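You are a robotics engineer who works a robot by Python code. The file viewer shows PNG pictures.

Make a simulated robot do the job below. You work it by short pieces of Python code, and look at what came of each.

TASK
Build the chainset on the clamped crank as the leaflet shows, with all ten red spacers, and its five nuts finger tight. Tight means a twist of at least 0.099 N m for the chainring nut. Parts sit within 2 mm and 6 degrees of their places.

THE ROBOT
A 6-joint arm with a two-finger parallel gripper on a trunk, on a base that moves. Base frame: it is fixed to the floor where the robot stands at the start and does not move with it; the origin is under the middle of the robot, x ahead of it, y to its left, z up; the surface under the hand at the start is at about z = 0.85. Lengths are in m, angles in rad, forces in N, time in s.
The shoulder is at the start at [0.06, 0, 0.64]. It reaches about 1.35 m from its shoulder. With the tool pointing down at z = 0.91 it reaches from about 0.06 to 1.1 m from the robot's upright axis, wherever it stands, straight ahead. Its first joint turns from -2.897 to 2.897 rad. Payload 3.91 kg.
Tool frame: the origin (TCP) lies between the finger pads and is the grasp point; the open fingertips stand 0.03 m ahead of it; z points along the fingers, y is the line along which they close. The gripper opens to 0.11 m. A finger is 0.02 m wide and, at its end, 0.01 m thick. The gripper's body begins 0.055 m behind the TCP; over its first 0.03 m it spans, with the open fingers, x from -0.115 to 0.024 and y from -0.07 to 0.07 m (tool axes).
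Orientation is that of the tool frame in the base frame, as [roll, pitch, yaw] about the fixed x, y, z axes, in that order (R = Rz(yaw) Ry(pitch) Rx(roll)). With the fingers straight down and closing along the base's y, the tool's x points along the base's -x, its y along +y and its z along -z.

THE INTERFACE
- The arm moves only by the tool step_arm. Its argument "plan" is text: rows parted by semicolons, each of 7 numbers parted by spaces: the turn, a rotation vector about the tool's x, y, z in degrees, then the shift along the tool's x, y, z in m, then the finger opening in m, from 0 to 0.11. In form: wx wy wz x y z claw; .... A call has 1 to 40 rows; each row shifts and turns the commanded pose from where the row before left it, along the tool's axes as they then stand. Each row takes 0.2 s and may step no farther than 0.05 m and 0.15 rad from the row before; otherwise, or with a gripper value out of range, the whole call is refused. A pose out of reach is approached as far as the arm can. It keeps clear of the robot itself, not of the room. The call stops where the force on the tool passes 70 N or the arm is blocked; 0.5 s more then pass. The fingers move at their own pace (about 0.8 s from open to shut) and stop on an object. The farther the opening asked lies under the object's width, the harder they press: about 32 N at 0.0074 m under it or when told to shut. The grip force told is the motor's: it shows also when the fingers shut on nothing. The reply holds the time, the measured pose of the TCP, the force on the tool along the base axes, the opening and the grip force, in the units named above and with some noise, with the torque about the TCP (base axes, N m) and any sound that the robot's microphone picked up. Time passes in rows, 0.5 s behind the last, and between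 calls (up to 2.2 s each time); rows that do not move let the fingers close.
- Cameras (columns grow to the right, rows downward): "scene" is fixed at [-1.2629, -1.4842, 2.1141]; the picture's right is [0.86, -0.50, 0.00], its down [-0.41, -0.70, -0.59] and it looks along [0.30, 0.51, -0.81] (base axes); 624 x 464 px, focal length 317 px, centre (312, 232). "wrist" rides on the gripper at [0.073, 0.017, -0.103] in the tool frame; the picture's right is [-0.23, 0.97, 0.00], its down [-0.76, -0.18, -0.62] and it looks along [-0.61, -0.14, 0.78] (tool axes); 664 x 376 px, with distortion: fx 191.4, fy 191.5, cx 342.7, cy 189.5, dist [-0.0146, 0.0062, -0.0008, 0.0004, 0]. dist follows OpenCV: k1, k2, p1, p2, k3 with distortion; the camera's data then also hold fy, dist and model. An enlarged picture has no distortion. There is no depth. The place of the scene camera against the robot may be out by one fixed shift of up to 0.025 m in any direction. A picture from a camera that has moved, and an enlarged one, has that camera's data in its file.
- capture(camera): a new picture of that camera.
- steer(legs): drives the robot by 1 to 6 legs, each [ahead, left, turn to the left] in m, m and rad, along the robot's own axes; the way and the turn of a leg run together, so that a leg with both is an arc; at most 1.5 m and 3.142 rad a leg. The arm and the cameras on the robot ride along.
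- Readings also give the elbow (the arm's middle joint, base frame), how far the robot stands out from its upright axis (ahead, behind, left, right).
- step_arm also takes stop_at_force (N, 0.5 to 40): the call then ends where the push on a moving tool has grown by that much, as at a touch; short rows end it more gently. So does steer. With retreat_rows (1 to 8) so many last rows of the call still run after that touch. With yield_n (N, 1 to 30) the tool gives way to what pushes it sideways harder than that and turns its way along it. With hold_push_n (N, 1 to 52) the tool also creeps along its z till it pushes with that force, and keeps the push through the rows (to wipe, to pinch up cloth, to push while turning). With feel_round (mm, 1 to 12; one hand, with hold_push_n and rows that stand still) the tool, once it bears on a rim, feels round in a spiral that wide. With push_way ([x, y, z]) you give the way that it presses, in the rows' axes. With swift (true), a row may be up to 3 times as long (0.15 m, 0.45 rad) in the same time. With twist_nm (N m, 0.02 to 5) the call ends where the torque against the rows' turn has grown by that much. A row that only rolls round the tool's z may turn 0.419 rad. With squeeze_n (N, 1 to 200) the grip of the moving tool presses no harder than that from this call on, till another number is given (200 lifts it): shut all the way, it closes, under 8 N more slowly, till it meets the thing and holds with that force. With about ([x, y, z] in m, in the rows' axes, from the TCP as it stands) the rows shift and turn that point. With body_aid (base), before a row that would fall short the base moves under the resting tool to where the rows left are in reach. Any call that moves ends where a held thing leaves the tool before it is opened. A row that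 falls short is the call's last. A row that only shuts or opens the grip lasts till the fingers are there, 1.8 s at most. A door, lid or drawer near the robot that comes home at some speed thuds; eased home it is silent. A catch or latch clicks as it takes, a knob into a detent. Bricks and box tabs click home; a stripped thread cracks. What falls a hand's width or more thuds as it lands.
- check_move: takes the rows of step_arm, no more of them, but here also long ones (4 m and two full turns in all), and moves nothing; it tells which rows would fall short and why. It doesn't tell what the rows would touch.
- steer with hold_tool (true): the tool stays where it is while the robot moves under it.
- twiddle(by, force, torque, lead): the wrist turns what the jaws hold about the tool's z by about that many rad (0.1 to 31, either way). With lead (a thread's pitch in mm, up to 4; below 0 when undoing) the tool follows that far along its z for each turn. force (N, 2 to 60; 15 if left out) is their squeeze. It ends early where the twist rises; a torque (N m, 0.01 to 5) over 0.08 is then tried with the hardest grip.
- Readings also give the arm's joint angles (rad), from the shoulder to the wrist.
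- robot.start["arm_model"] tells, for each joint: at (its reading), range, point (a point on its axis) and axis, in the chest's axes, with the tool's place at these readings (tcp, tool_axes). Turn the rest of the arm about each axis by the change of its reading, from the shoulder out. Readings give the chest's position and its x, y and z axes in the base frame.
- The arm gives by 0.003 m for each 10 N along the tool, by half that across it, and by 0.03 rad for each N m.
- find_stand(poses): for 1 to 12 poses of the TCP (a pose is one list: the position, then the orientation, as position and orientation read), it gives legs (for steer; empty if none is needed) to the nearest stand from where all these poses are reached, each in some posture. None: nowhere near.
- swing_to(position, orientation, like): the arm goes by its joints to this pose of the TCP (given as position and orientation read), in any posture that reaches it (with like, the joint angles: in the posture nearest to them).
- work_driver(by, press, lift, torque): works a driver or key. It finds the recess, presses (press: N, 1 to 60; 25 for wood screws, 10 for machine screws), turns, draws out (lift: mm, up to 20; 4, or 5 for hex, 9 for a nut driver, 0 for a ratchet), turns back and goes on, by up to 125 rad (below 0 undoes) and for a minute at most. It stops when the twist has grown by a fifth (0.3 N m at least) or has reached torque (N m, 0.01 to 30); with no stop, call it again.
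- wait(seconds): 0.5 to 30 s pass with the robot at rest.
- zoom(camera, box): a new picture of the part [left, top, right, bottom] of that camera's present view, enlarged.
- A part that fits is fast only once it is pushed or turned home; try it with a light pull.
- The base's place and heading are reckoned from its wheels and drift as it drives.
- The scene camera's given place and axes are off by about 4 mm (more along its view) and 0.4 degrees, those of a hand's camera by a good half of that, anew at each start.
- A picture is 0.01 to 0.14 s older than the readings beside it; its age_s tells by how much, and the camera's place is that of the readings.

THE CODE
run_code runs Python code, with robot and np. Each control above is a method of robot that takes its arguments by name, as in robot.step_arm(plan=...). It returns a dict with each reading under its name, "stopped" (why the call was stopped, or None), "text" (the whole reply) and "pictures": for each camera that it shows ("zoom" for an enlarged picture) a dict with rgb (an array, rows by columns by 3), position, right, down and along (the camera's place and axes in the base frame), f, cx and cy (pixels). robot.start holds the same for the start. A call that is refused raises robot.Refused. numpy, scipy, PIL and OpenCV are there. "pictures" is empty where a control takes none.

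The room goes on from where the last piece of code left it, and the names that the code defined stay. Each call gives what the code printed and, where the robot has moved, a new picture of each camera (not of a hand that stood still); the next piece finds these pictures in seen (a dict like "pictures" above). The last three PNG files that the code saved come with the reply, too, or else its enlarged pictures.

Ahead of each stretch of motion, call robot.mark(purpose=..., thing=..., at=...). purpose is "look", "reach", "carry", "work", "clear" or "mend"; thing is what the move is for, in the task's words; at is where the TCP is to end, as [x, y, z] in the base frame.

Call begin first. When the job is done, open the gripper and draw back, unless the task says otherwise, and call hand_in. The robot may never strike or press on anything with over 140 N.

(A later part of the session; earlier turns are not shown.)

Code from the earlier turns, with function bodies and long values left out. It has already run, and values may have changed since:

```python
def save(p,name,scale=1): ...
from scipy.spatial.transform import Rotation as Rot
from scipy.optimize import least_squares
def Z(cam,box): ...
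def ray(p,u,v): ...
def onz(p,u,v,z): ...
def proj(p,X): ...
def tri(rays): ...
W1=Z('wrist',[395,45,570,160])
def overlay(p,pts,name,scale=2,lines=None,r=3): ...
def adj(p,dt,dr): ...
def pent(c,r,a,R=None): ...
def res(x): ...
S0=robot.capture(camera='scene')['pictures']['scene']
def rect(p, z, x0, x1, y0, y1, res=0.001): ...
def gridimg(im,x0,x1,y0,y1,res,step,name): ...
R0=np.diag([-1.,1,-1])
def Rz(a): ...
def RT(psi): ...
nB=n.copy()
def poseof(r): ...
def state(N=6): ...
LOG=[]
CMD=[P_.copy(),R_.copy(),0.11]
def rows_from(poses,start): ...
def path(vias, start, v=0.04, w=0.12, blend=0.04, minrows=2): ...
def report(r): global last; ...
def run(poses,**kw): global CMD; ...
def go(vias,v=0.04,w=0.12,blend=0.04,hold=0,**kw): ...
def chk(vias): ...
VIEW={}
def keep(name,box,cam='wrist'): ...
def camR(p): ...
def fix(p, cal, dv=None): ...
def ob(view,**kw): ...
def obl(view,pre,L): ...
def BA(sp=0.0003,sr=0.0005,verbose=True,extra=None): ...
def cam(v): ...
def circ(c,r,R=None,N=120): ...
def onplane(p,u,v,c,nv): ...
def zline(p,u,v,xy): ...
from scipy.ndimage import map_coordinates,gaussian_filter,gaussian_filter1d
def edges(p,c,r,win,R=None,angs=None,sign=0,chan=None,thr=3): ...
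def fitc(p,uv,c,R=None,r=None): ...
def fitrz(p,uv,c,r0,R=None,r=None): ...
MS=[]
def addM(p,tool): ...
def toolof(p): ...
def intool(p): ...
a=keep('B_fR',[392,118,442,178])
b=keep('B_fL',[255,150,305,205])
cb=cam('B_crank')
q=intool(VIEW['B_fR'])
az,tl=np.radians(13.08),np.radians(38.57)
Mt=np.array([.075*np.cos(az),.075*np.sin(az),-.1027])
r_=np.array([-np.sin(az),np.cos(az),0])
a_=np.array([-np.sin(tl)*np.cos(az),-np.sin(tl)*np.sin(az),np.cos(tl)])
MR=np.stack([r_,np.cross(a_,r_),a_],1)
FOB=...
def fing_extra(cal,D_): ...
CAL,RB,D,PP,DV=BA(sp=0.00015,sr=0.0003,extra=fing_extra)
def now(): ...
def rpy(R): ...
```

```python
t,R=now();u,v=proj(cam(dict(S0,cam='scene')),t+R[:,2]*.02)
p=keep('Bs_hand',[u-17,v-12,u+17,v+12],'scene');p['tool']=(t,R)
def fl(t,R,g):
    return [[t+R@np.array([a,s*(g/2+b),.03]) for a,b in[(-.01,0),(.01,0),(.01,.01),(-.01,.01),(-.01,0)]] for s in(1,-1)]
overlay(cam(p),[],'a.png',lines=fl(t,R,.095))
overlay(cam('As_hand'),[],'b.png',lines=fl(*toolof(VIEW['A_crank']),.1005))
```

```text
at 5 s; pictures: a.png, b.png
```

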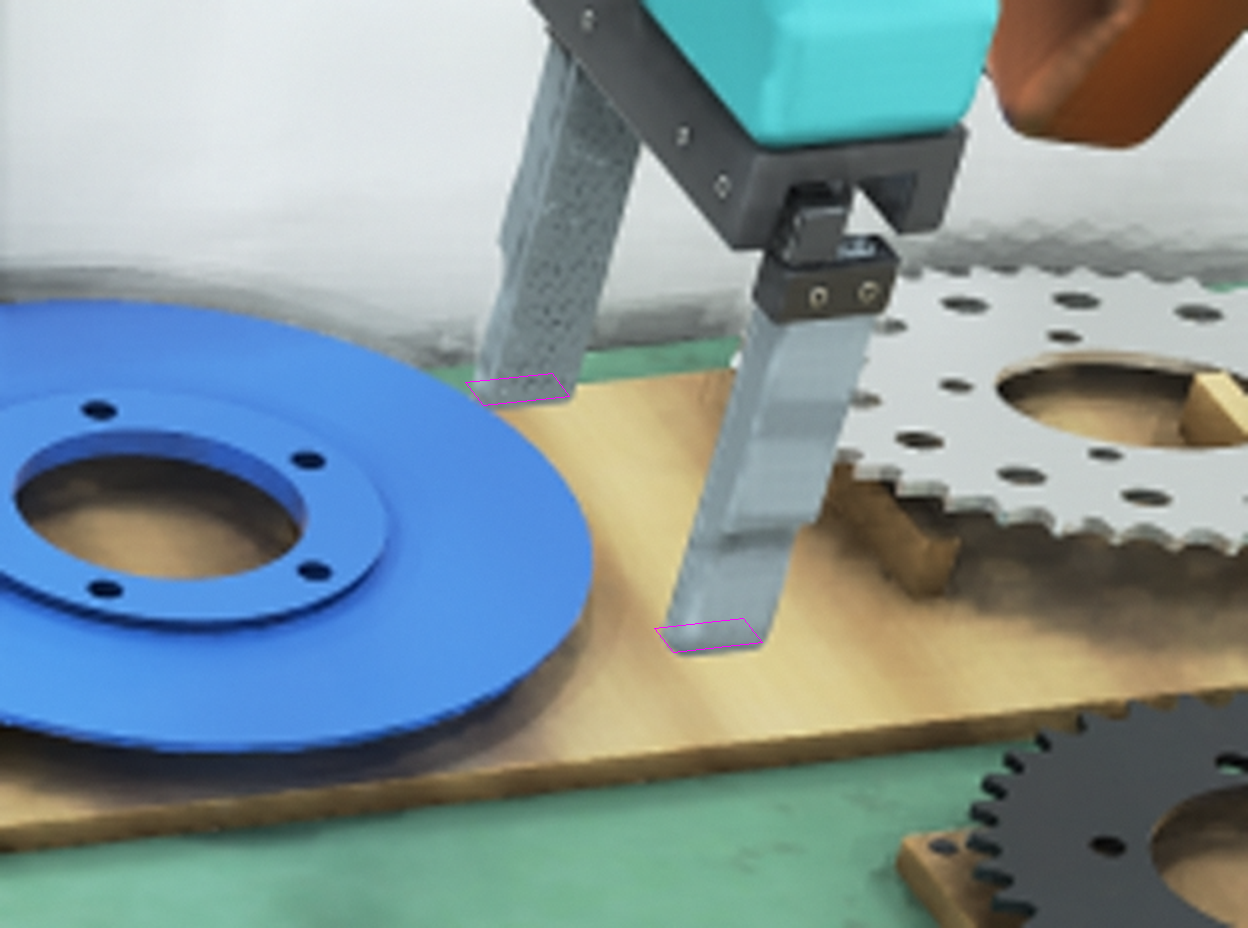

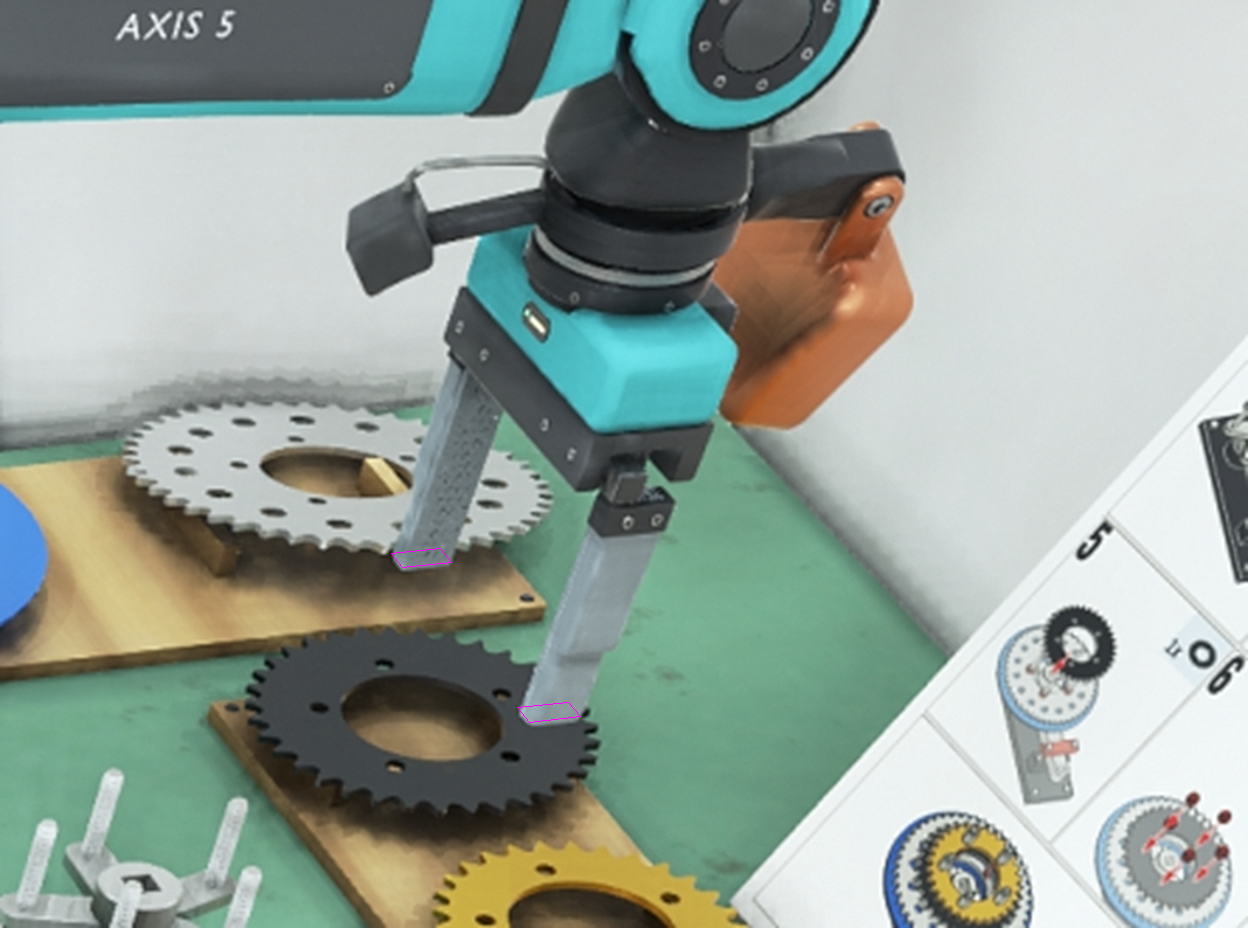

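```python
FOB[2]=('A_gold',1,.1005,(818,48),(823,284),1.)
FS=[('Bs_hand',toolof(VIEW['B_crank']),.095,(488,409),(571,401)),('As_hand',toolof(VIEW['A_crank']),.1005,(403,571),(452,567)),('G',toolof(W1),.11,(193,727),(246,707))]
def fing_extra2(cal,D_):
    out=fing_extra(cal,D_)
    for v,(t,R),g,a,b in FS:
        q=fix(VIEW[v],cal);X=[t+R@np.array([xx,g/2+.0005,.03]) for xx in(.01,-.01)]
        out.append((proj(q,X).mean(0)-np.mean([a,b],0)/2)/0.7)
    return out
CAL,RB,D,PP,DV=BA(sp=0.00015,sr=0.0003,extra=fing_extra2);print(fing_extra2(CAL,D))
def sync():
    global CMD
    t,R=now();CMD=[t,R,CMD[2]];print('   actual',t,rpy(R));return t,R
def u2(a):return np.array([np.cos(np.radians(a)),np.sin(np.radians(a)),0])
ab=np.degrees(PP['blue'][3])-72;cB=PP['blue'][:3]
rin=np.sqrt(.0338**2-.01**2);gB=cB-u2(ab)*(rin+.1)/2;gB[2]=cB[2]-.006-.002+.03
print(gB,ab)
sync()
robot.mark(purpose='reach',thing='blue chain guard',at=gB.tolist())
r=go([(gB+[0,0,.06]-u2(ab)*.01,RT(ab-90),.088),(gB+[0,0,.022],RT(ab-90),.086)],blend=.03)
print(gB+[0,0,.022]);sync()
save(keep('C_blue',[290,20,600,215]),'a.png',2)
```

```text
cost 56.50318893176488 n 301 cal [  0.2823   0.9784   1.8975  -1.1552   2.8807  -1.823   -4.7813  -1.5661 -16.0676   0.013    0.8352   5.1248] 
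sd [0.2465 0.2867 0.3574 1.4136 1.0807 0.6592 2.3493 1.9765 3.296  0.7656 1.6176 0.9695 0.046 ] R 0.04298311509958107
[[-0.2026  0.0392 -0.0337 -0.1195  0.143   0.6097]
 [ 0.0357 -0.0375 -0.0505  0.0298  0.0759 -0.2596]
 [ 0.0872  0.0565  0.0788  0.183  -0.1617 -0.1986]]
  big A_crank stud4 [-0.5821 -2.9991]
  big B_crank sq2 [-1.2264 -2.7536]
gold [ 0.6007 -0.1964  0.8747] [143.4135   0.0245   0.0026]
black [ 0.6528 -0.0427  0.8754] [139.929    0.006   -0.0163]
silv [0.7662 0.1306 0.8749] [141.0605  -7.1005   5.2847]
blue [0.527  0.2036 0.8795] [141.3356  -0.02    -0.0362]
stud [ 0.4239 -0.1109  0.9242] [71.503   0.1219  0.0287]
[array([0.3383]), array([1.4225]), array([0.2058]), array([-0.9775]), array([0.3539]), array([-0.9271, -1.304 , -0.1694,  1.1927,  1.2078]), array([1.0737]), array([-0.7462,  0.2916]), array([ 0.236 , -1.2912]), array([-0.4898,  0.1617])]
[0.5036 0.1417 0.9015] 69.3356139356082
   actual [0.4715 0.0213 1.0021] [ -0.08  -0.2  -18.92]
t 7.3 p [0.504  0.1421 0.9239] rpy [  0.15   0.34 -20.37] F [-0.5, -0.3, -0.2] T [-0.04, 0.03, 0.04] gap 0.0867 grip 0.0 stop None
   > joints allow a turn about the tool's z of: [2.269, -3.665]
   meas-cmd mm [0.37 0.4  0.42] deg [0.26 0.27 0.29]
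[0.5036 0.1417 0.9235]
   actual [0.5027 0.142  0.9259] [  0.17   0.37 -20.43]
at 7 s; pictures: scene, wrist, a.png
```

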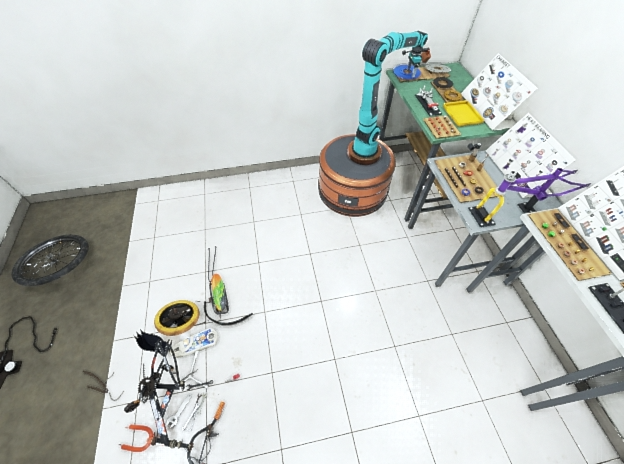

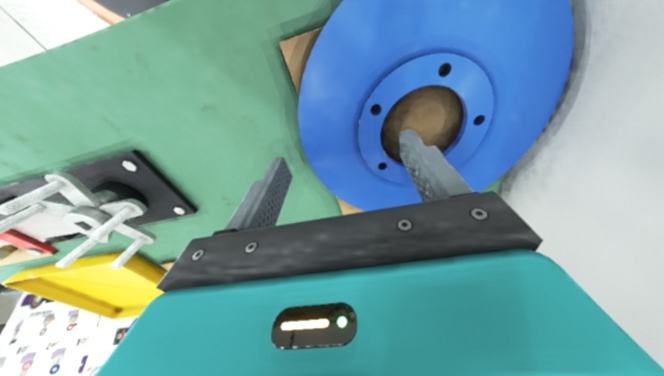

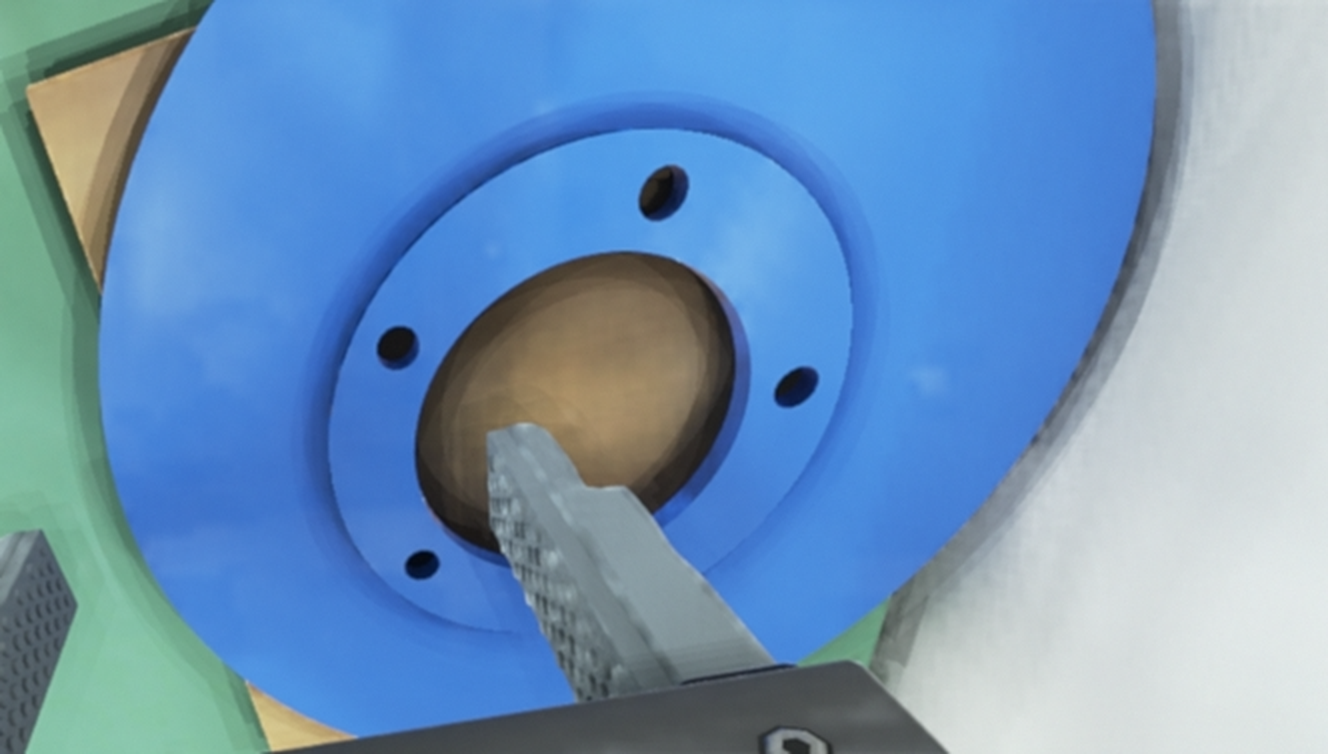

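```python
def ringR(a,tx,ty): return Rot.from_rotvec([tx,ty,0]).as_matrix()@Rot.from_euler('z',a).as_matrix()
def ringfit(p,q0,holes,bore=None,tiltsd=None,rh=.0041,wins=(.0025,.001,.0007),name=None,rb=.0338,extra=()):
    q=np.array(q0,float);q00=q.copy()
    for win in wins:
        R=ringR(*q[3:]);H=pent(q[:3],RB,0,R);E=[]
        for k in holes:
            uv=edges(p,H[k],rh,min(win,.003),R,np.arange(0,360,12),sign=ringfit.sign,thr=1.5);E.append((k,uv))
        if bore is not None:E.append((-1,edges(p,q[:3],rb,win,R,bore,thr=1.5)))
        RY=[(k,np.array([ray(p,u,v)[1] for u,v in uv])) for k,uv in E if len(uv)]
        def f(x):
            R=ringR(*x[3:6]);H=pent(x[:3],RB,0,R);o=p['position'];out=[]
            for k,d in RY:
                X=o+d*(((x[:3]-o)@R[:,2])/(d@R[:,2]))[:,None]
                out.append((np.linalg.norm(X-H[k],axis=1)-x[6] if k>=0 else np.linalg.norm(X-x[:3],axis=1)-x[7])/.0001)
            out.append([(x[7]-rb)/.0005,(x[6]-rh)/.0003])
            if tiltsd:out.append((x[4:6]-q00[4:6])/tiltsd)
            return np.concatenate(out)
        s=least_squares(f,np.r_[q,rh,rb],loss='cauchy',f_scale=max(1,win/.0005),x_scale=[1e-3]*3+[1e-2]*3+[1e-3]*2);q=s.x[:6]
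    print('   ring',q[:3],np.degrees(q[3:]).round(2),'rh,rb',(s.x[6:]*1000).round(2),'med',np.median(np.abs(s.fun)).round(2),'n',len(s.fun))
    if name:
        R=ringR(*q[3:]);overlay(p,[],name,lines=[circ(h,s.x[6],R) for h in pent(q[:3],RB,0,R)]+[circ(q[:3],s.x[7],R)]+list(extra))
    return q
ringfit.sign=1
print(PP['blue'])
q=ringfit(cam('C_blue'),PP['blue'],[0,1,2,4],bore=np.arange(-30,90,4),name='a.png')
q=ringfit(cam('C_blue'),PP['blue'],[0,1,2,4],bore=np.arange(-30,90,4),tiltsd=0.0002)
q=ringfit(cam('B_blue'),PP['blue'],[0,1,2,3,4],bore=np.arange(20,190,4),tiltsd=0.0002)
save(keep('C_crank',[0,140,205,280]),'b.png',2)
```

```text
[ 0.527   0.2036  0.8795  2.4668 -0.0003 -0.0006]
   ring [0.5274 0.2039 0.8785] [141.3   -0.1   -0.12] rh,rb [ 4.04 33.84] med 0.3 n 152
   ring [0.5274 0.2039 0.8785] [141.33  -0.02  -0.04] rh,rb [ 4.04 33.85] med 0.3 n 154
   ring [0.5274 0.204  0.8789] [141.34  -0.02  -0.18] rh,rb [ 4.04 33.81] med 0.24 n 197
at 7 s; pictures: a.png, b.png
```

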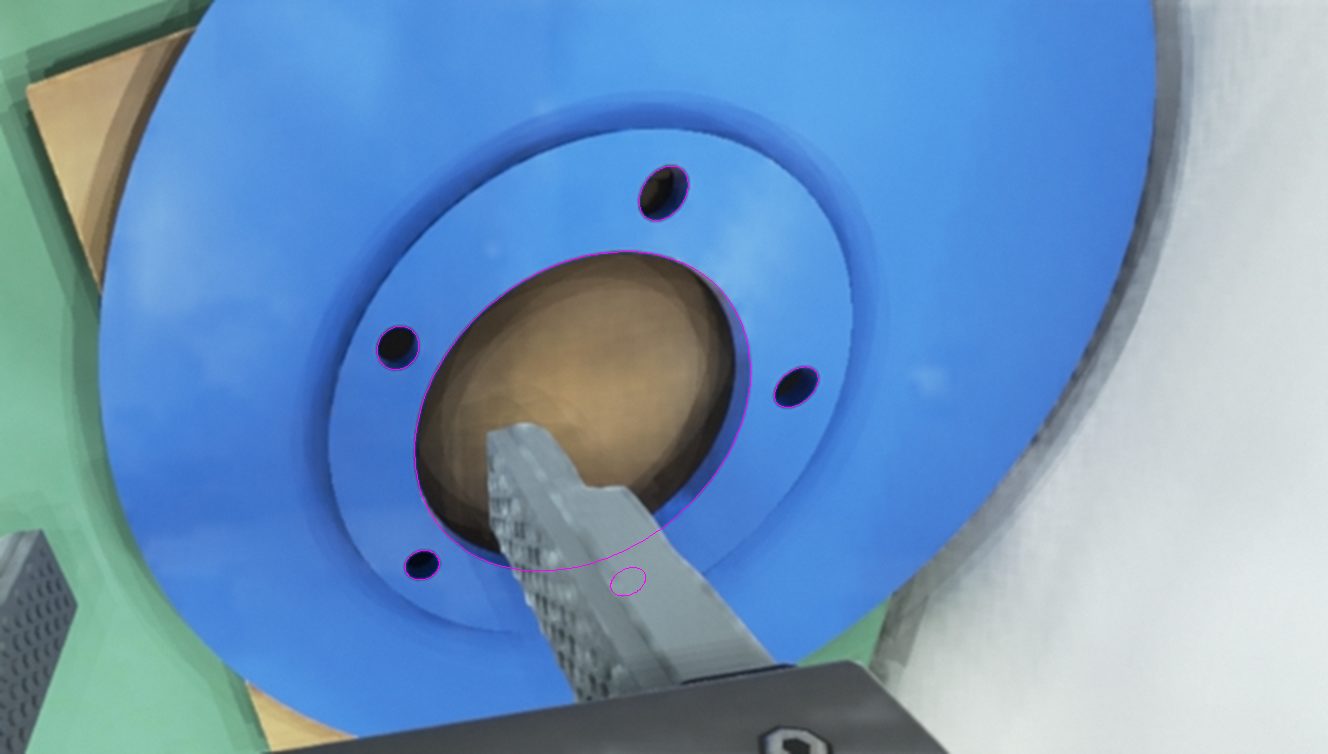

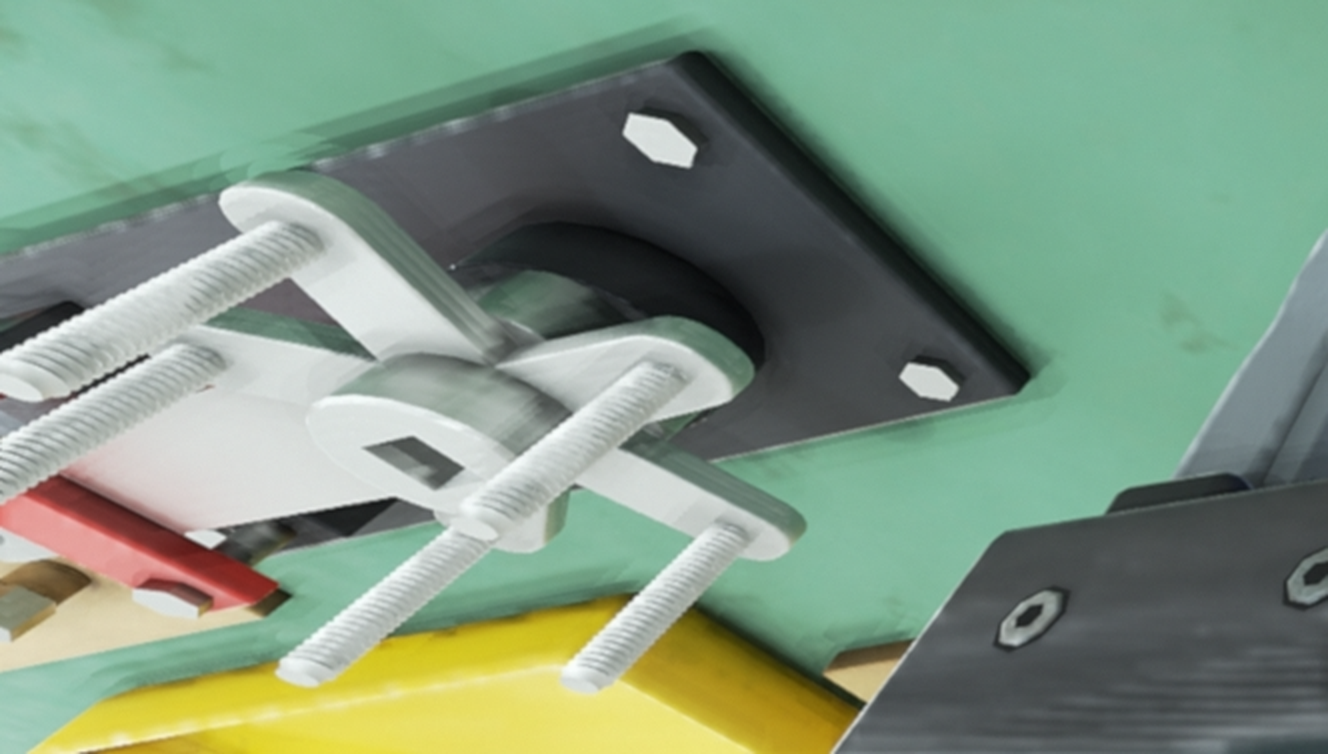

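```python
obl('C_crank','stud',[(476,526),(20,386),None,(297,676),(580,682)]);ob('C_crank',pb1=(659,140),pb0=(929,382),cb1=(167,601))
obl('C_blue','blue',[(663.5,192.5),(397.5,347),(422,564.5),None,(796,386.5)])
cB=np.array([0.5274,0.2039,0.8786]);gB=cB-u2(ab)*(rin+.1)/2;gB[2]=0.9010
r=go([(gB,RT(ab-90),.078)],v=.012,stop_at_force=6)
t,R=sync();print(gB)
if not r['stopped'] and np.linalg.norm(t-gB)<.0015:
    r=run([(t,R,0.0)]);sync()
    save(keep('D_blue',[290,20,600,215]),'a.png',2)
```

```text
t 9.1 p [0.5055 0.1429 0.8986] rpy [  0.03   0.   -20.72] F [-0.3, 0.7, 0.8] T [0.0, 0.0, 0.01] gap 0.078 grip 0.0 stop None
   > joints allow a turn about the tool's z of: [2.269, -3.665]
   meas-cmd mm [ 1.44  0.89 -2.4 ] deg [ 0.03 -0.01 -0.05]
   actual [0.5038 0.1426 0.8981] [ -0.05  -0.06 -20.67]
[0.5041 0.142  0.901 ]
at 9 s; pictures: scene, wrist
```

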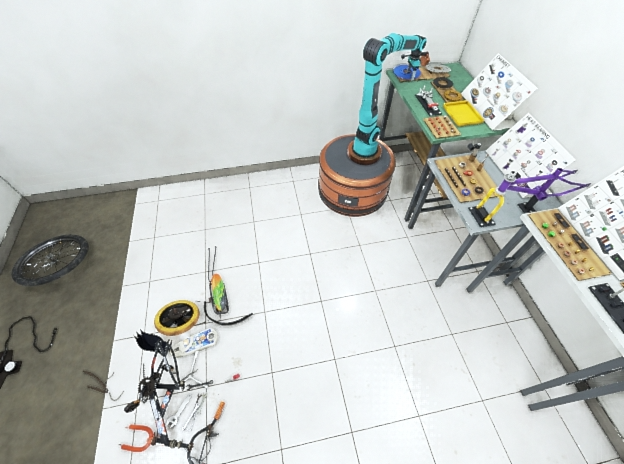

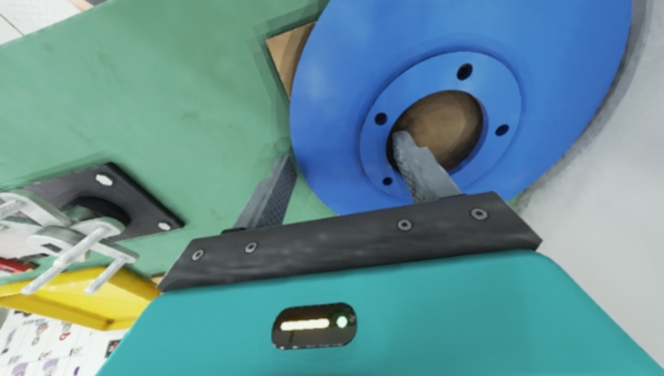

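```python
tg=gB+[0,0,0.0];Rg=RT(ab-90)
r=run([(tg,Rg,.075),(tg,Rg,.072),(tg,Rg,.072),(tg,Rg,0.0),(tg,Rg,0.0)]);t,R=sync()
save(keep('D_blue',[310,20,600,205]),'a.png',2)
q=ringfit(cam('D_blue'),np.r_[cB,PP['blue'][3:]],[0,1,2,4],bore=np.arange(-30,90,4),name='a.png')
```

```text
t 10.4 p [0.5058 0.1406 0.9025] rpy [  0.03   0.11 -20.72] F [-0.4, 0.5, -0.1] T [0.02, -0.06, 0.08] gap 0.0675 grip 32.1 stop None
   > mean force: [0.19, 0.16, 0.21]
   > joints allow a turn about the tool's z of: [2.269, -3.665]
   meas-cmd mm [ 1.74 -1.41  1.5 ] deg [ 0.07  0.1  -0.05]
   actual [0.5044 0.141  0.9015] [  0.03   0.04 -20.76]
   ring [0.5268 0.2029 0.877 ] [141.37  -0.04  -0.15] rh,rb [ 4.08 33.87] med 0.33 n 152
at 10 s; pictures: scene, wrist, a.png
```

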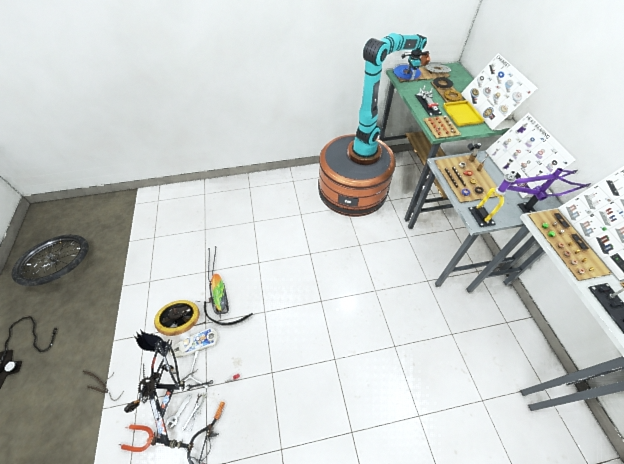

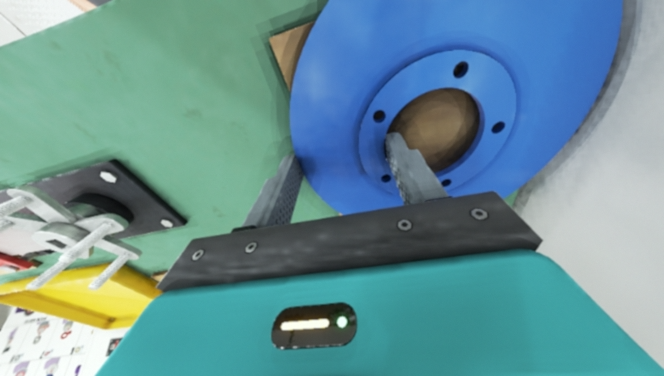

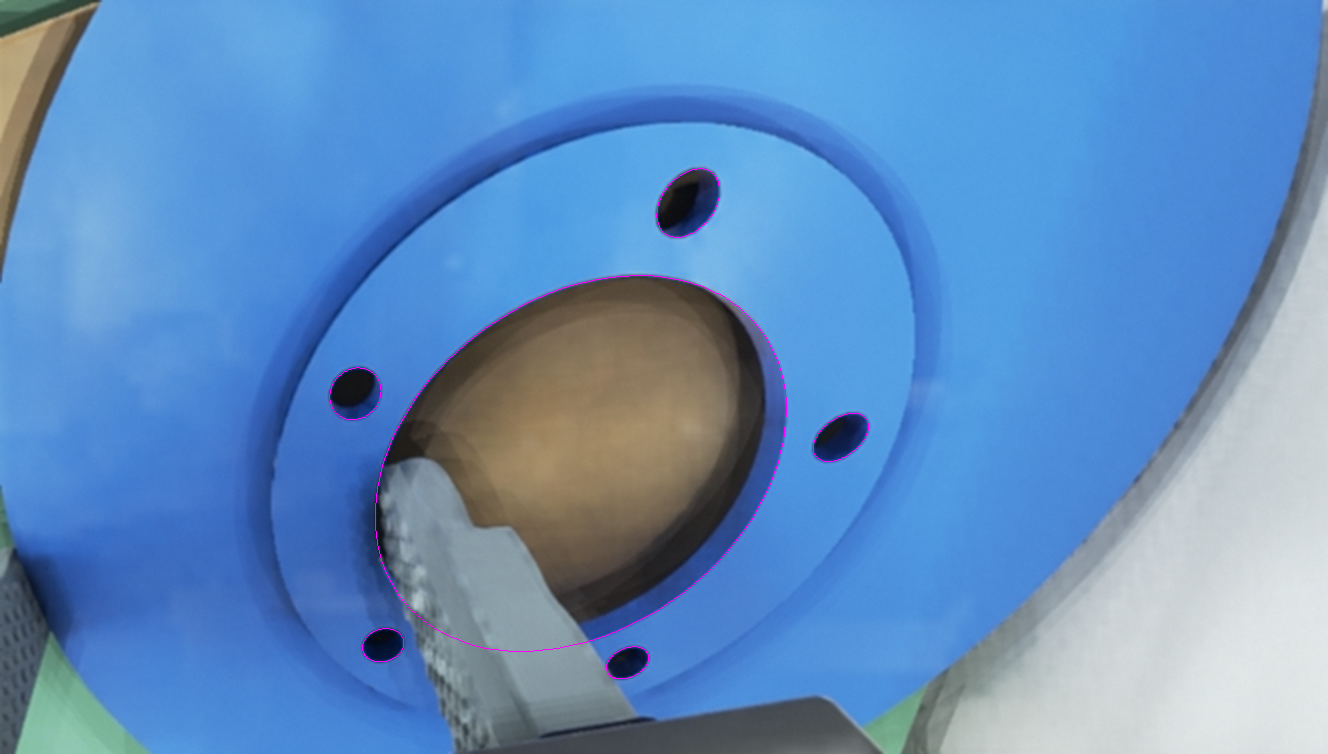

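```python
print(seen['wrist']['position'],seen['wrist']['age_s'],VIEW['D_blue']['position'],VIEW['D_blue']['age_s'],VIEW['C_blue']['age_s'])
p=keep('D_crank',[0,150,200,300]);print(p['position'])
overlay(cam(p),[D[k] for k in D if k[:2] in('pb','st','sq','cb')],'a.png',r=8)
overlay(cam('C_crank'),[D[k] for k in D if k[:2] in('pb','st','sq','cb')],'b.png',r=8)
u,v=proj(cam(dict(S0,cam='scene')),now()[0]+[0,0.02,-.02]);p=keep('Ds_hand',[u-17,v-12,u+17,v+12],'scene')
overlay(cam(p),list(pent(q[:3],RB,q[3])),'c.png',lines=fl(*now(),.0675),r=8)
for l in LOG:print(l['chest position'],l['chest axes'][2],l['robot x, y, heading'])
```

```text
[0.4422 0.1827 1.0043] 0.035 [0.4422 0.1827 1.0043] 0.035 0.05
[0.4422 0.1827 1.0043]
[0.0614, -0.0001, 0.6397] [0.0016, -0.0004, 1.0] [0.0002, -0.0013, 0.0]
[0.0614, 0.0001, 0.6397] [0.0016, 0.0, 1.0] [0.0002, -0.0013, 0.0]
[0.0616, 0.0003, 0.6397] [0.0019, 0.0003, 1.0] [0.0002, -0.0013, 0.0]
[0.0617, 0.0003, 0.6397] [0.002, 0.0003, 1.0] [0.0002, -0.0013, 0.0]
[0.0617, 0.0003, 0.6397] [0.002, 0.0003, 1.0] [0.0002, -0.0013, 0.0]
at 10 s; pictures: a.png, b.png, c.png
```

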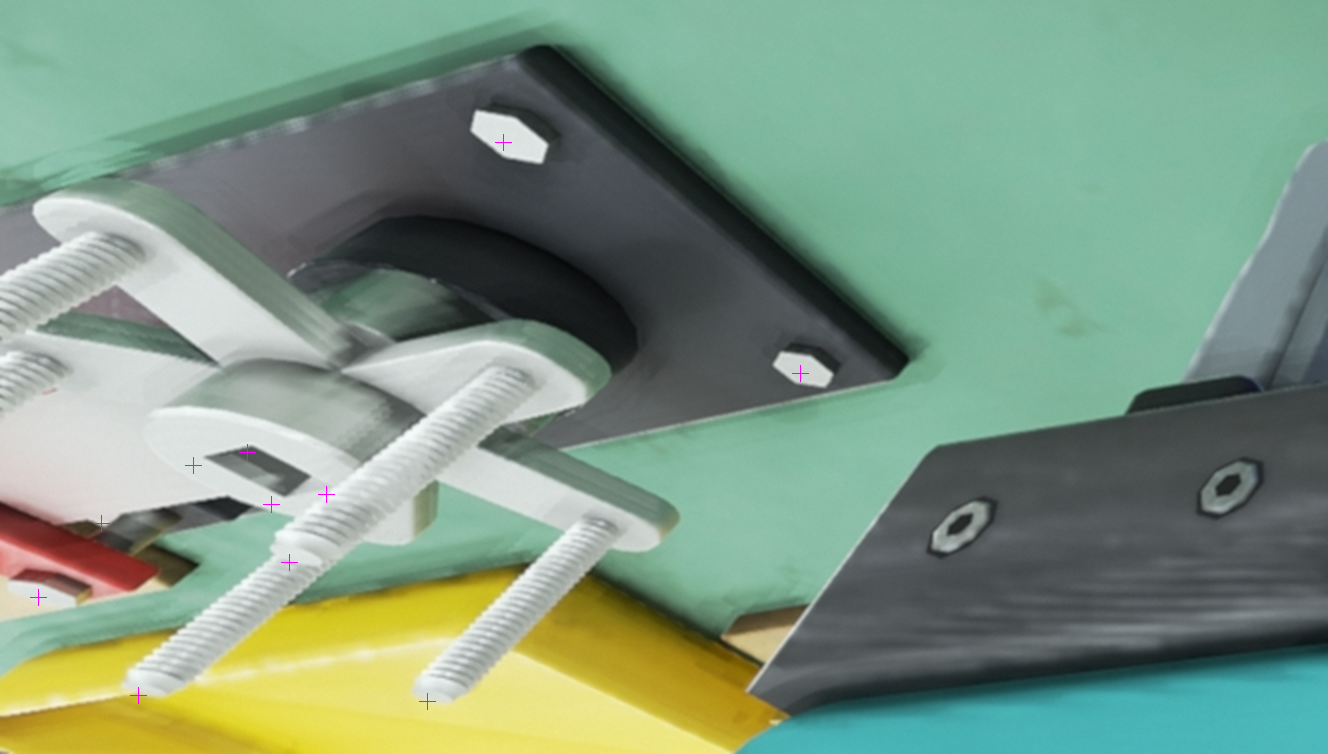

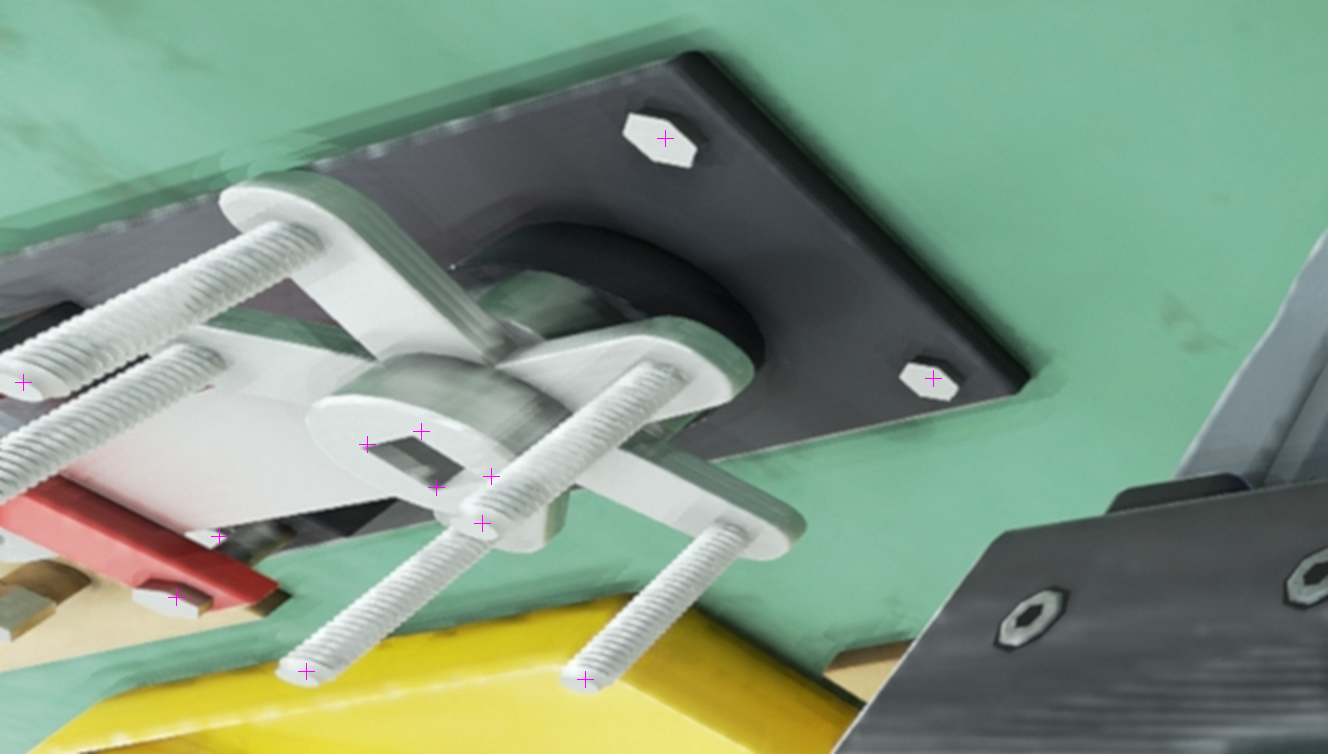

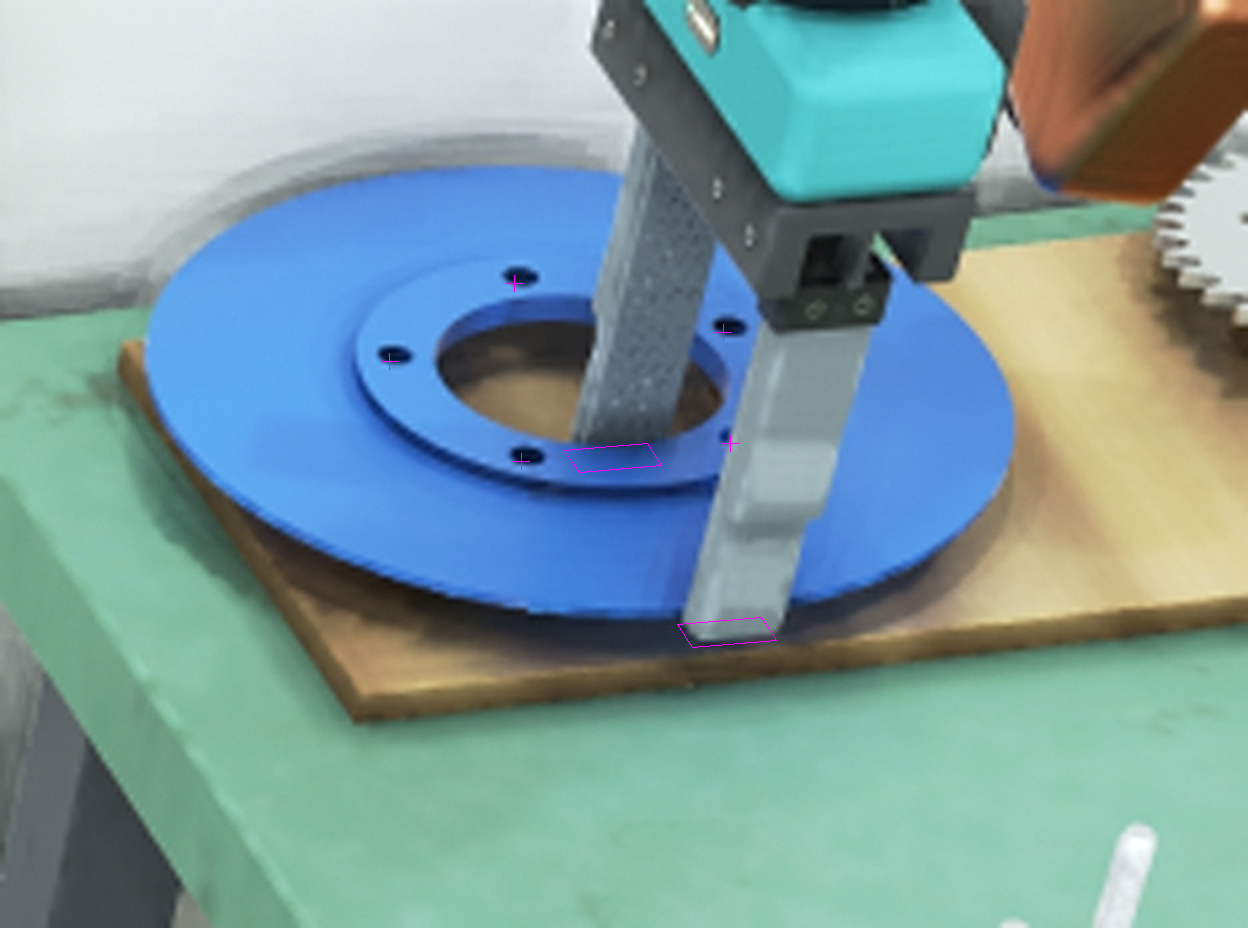

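```python
obl('D_crank','stud',[(300,549),None,None,(149,685),(436,691)]);ob('D_crank',pb1=(510,136),pb0=(803,369))
def ex3(cal,D_):
    return fing_extra(cal,D_)+[np.array([(np.linalg.norm(D_['stud0']-D_['stud1'])/(2*np.sin(np.pi/5))-.043)/.00002])]+[o/3 for o in fing_extra2(cal,D_)[-3:]]
CAL,RB,D,PP,DV=BA(sp=0.0007,sr=0.0008,extra=ex3)
def pose_ring_in_tool(p,q):
    t,R=toolof(p);return R.T@(q[:3]-t),R.T@ringR(*q[3:])
p=VIEW['D_blue'];q=ringfit(fix(p,CAL),q,[0,1,2,4],bore=np.arange(-30,90,4))
HT,HR=pose_ring_in_tool(p,q);print('in hand',HT,rpy(R0@HR@R0))
def tool_for(cen,ang,HT,HR):
    R=Rz(ang)@HR.T;return cen-R@HT,R
C=PP['stud'][:3].copy();AS=np.degrees(PP['stud'][3])
tH,RH=tool_for(C+[0,0,.006+.010],AS+72,HT,HR);print(tH,rpy(RH))
t,R=CMD[:2];CMD[2]=0.0
robot.mark(purpose='carry',thing='blue chain guard',at=(tH-[0,0,.044]).tolist())
r=go([(t+[0,0,.075]-nB*.012,R,0),(tH+[0,0,.015]+nB*.04,RH,0),(tH,RH,0)],v=.03,blend=.04,hold=3)
sync()
```

```text
cost 70.57920830814453 n 346 cal [  0.524    1.2388   1.9564   0.0334   1.6078  -2.3799  -4.2518  -1.0312 -11.6408  -1.2413   2.182    5.1468] 
sd [0.2845 0.3209 0.7415 1.4957 1.4392 1.225  3.0312 3.1179 3.7617 1.209  1.702  1.4995 0.0192] R 0.042998912679982106
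[[-0.3822  0.0699 -0.0449 -0.82   -0.2666  1.0711]
 [ 0.0337  0.0141 -0.2816 -0.1893  0.4734 -0.3003]
 [ 0.0287  0.0315 -0.6345  1.7237 -0.2947  0.0154]
 [ 0.16    0.0545  1.3195 -0.3419  0.1251 -0.1427]
 [ 0.1589  0.087   0.2731  0.1707 -0.0094 -0.5151]]
  big A_crank stud4 [-0.7816 -2.6753]
  big B_crank sq2 [-1.254  -2.9101]
  big C_crank stud1 [-4.4939 -1.5115]
gold [ 0.6006 -0.1967  0.8744] [143.4136   0.0095   0.0188]
black [ 0.6529 -0.0427  0.8747] [139.9186  -0.0077   0.0032]
silv [0.7668 0.131  0.8735] [141.0497  -7.1176   5.3702]
blue [0.5273 0.2041 0.8782] [141.271   -0.0035  -0.0262]
stud [ 0.4238 -0.1111  0.9239] [71.4751 -0.0088  0.0278]
   ring [0.527  0.2029 0.8769] [141.35  -0.07  -0.05] rh,rb [ 4.08 33.88] med 0.33 n 152
in hand [0.0009 0.0659 0.0247] [  0.04   0.13 162.1 ]
[ 0.4036 -0.1738  0.9645] [  0.07   0.11 -18.63]
t 14.3 p [ 0.4052 -0.1749  0.9639] rpy [ -0.03  -0.06 -18.83] F [0.6, -0.3, -0.3] T [-0.03, 0.05, 0.03] gap 0.0675 grip 31.5 stop None
   > mean force: [0.23, -0.12, -0.75]
   > joints allow a turn about the tool's z of: [3.142, -2.793]
   meas-cmd mm [ 1.63 -1.06 -0.59] deg [-0.16 -0.13 -0.2 ]
   actual [ 0.4038 -0.174   0.9657] [ -0.04  -0.1  -18.84]
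at 14 s; pictures: scene, wrist
```

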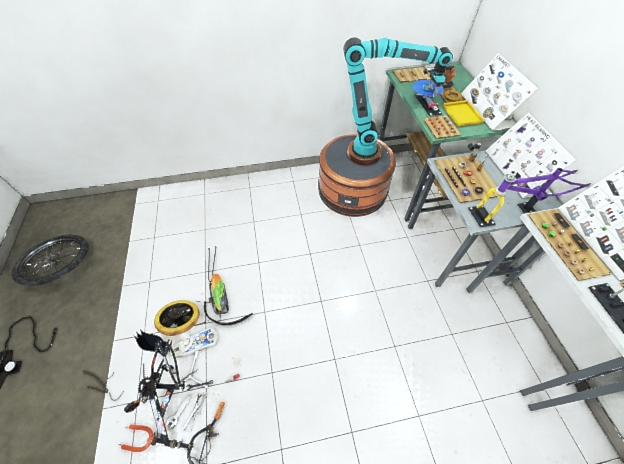

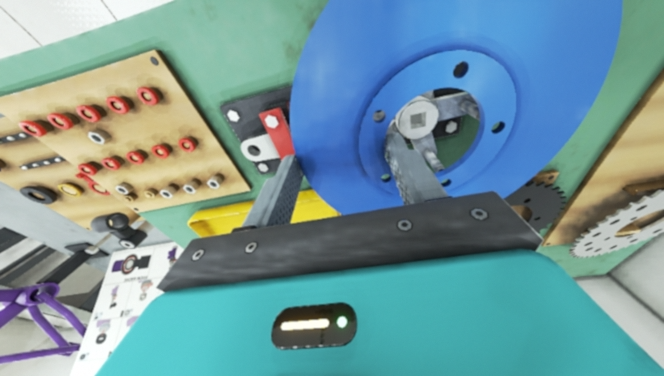

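```python
LM=lambda:[D[k] for k in D if k[:2] in('pb','st','sq','cb','nu','sc')]
p=keep('E_ring',[365,55,515,195]);overlay(cam(p),LM(),'x.png',r=5)
p=keep('E_bore',[385,80,495,180]);overlay(cam(p),LM(),'a.png',r=5)
p=keep('E_left',[100,45,300,215]);overlay(cam(p),LM(),'b.png',r=5)
t,R=toolof(p);Rr=R@HR;c=t+R@HT;a=np.arctan2(Rr[1,0],Rr[0,0])
q=ringfit(cam('E_ring'),np.r_[c,a,0,0],[0,1,2,3,4],bore=np.arange(-30,90,4),name='c.png')
print(pose_ring_in_tool(p,q)[0],rpy(R0@pose_ring_in_tool(p,q)[1]@R0))
```

```text
ring [ 0.4244 -0.1114  0.9409] [143.26  -0.08  -0.2 ] rh,rb [ 4.12 33.98] med 0.61 n 174
[0.0008 0.0659 0.0248] [ -0.06   0.1  162.1 ]
at 14 s; pictures: a.png, b.png, c.png
```

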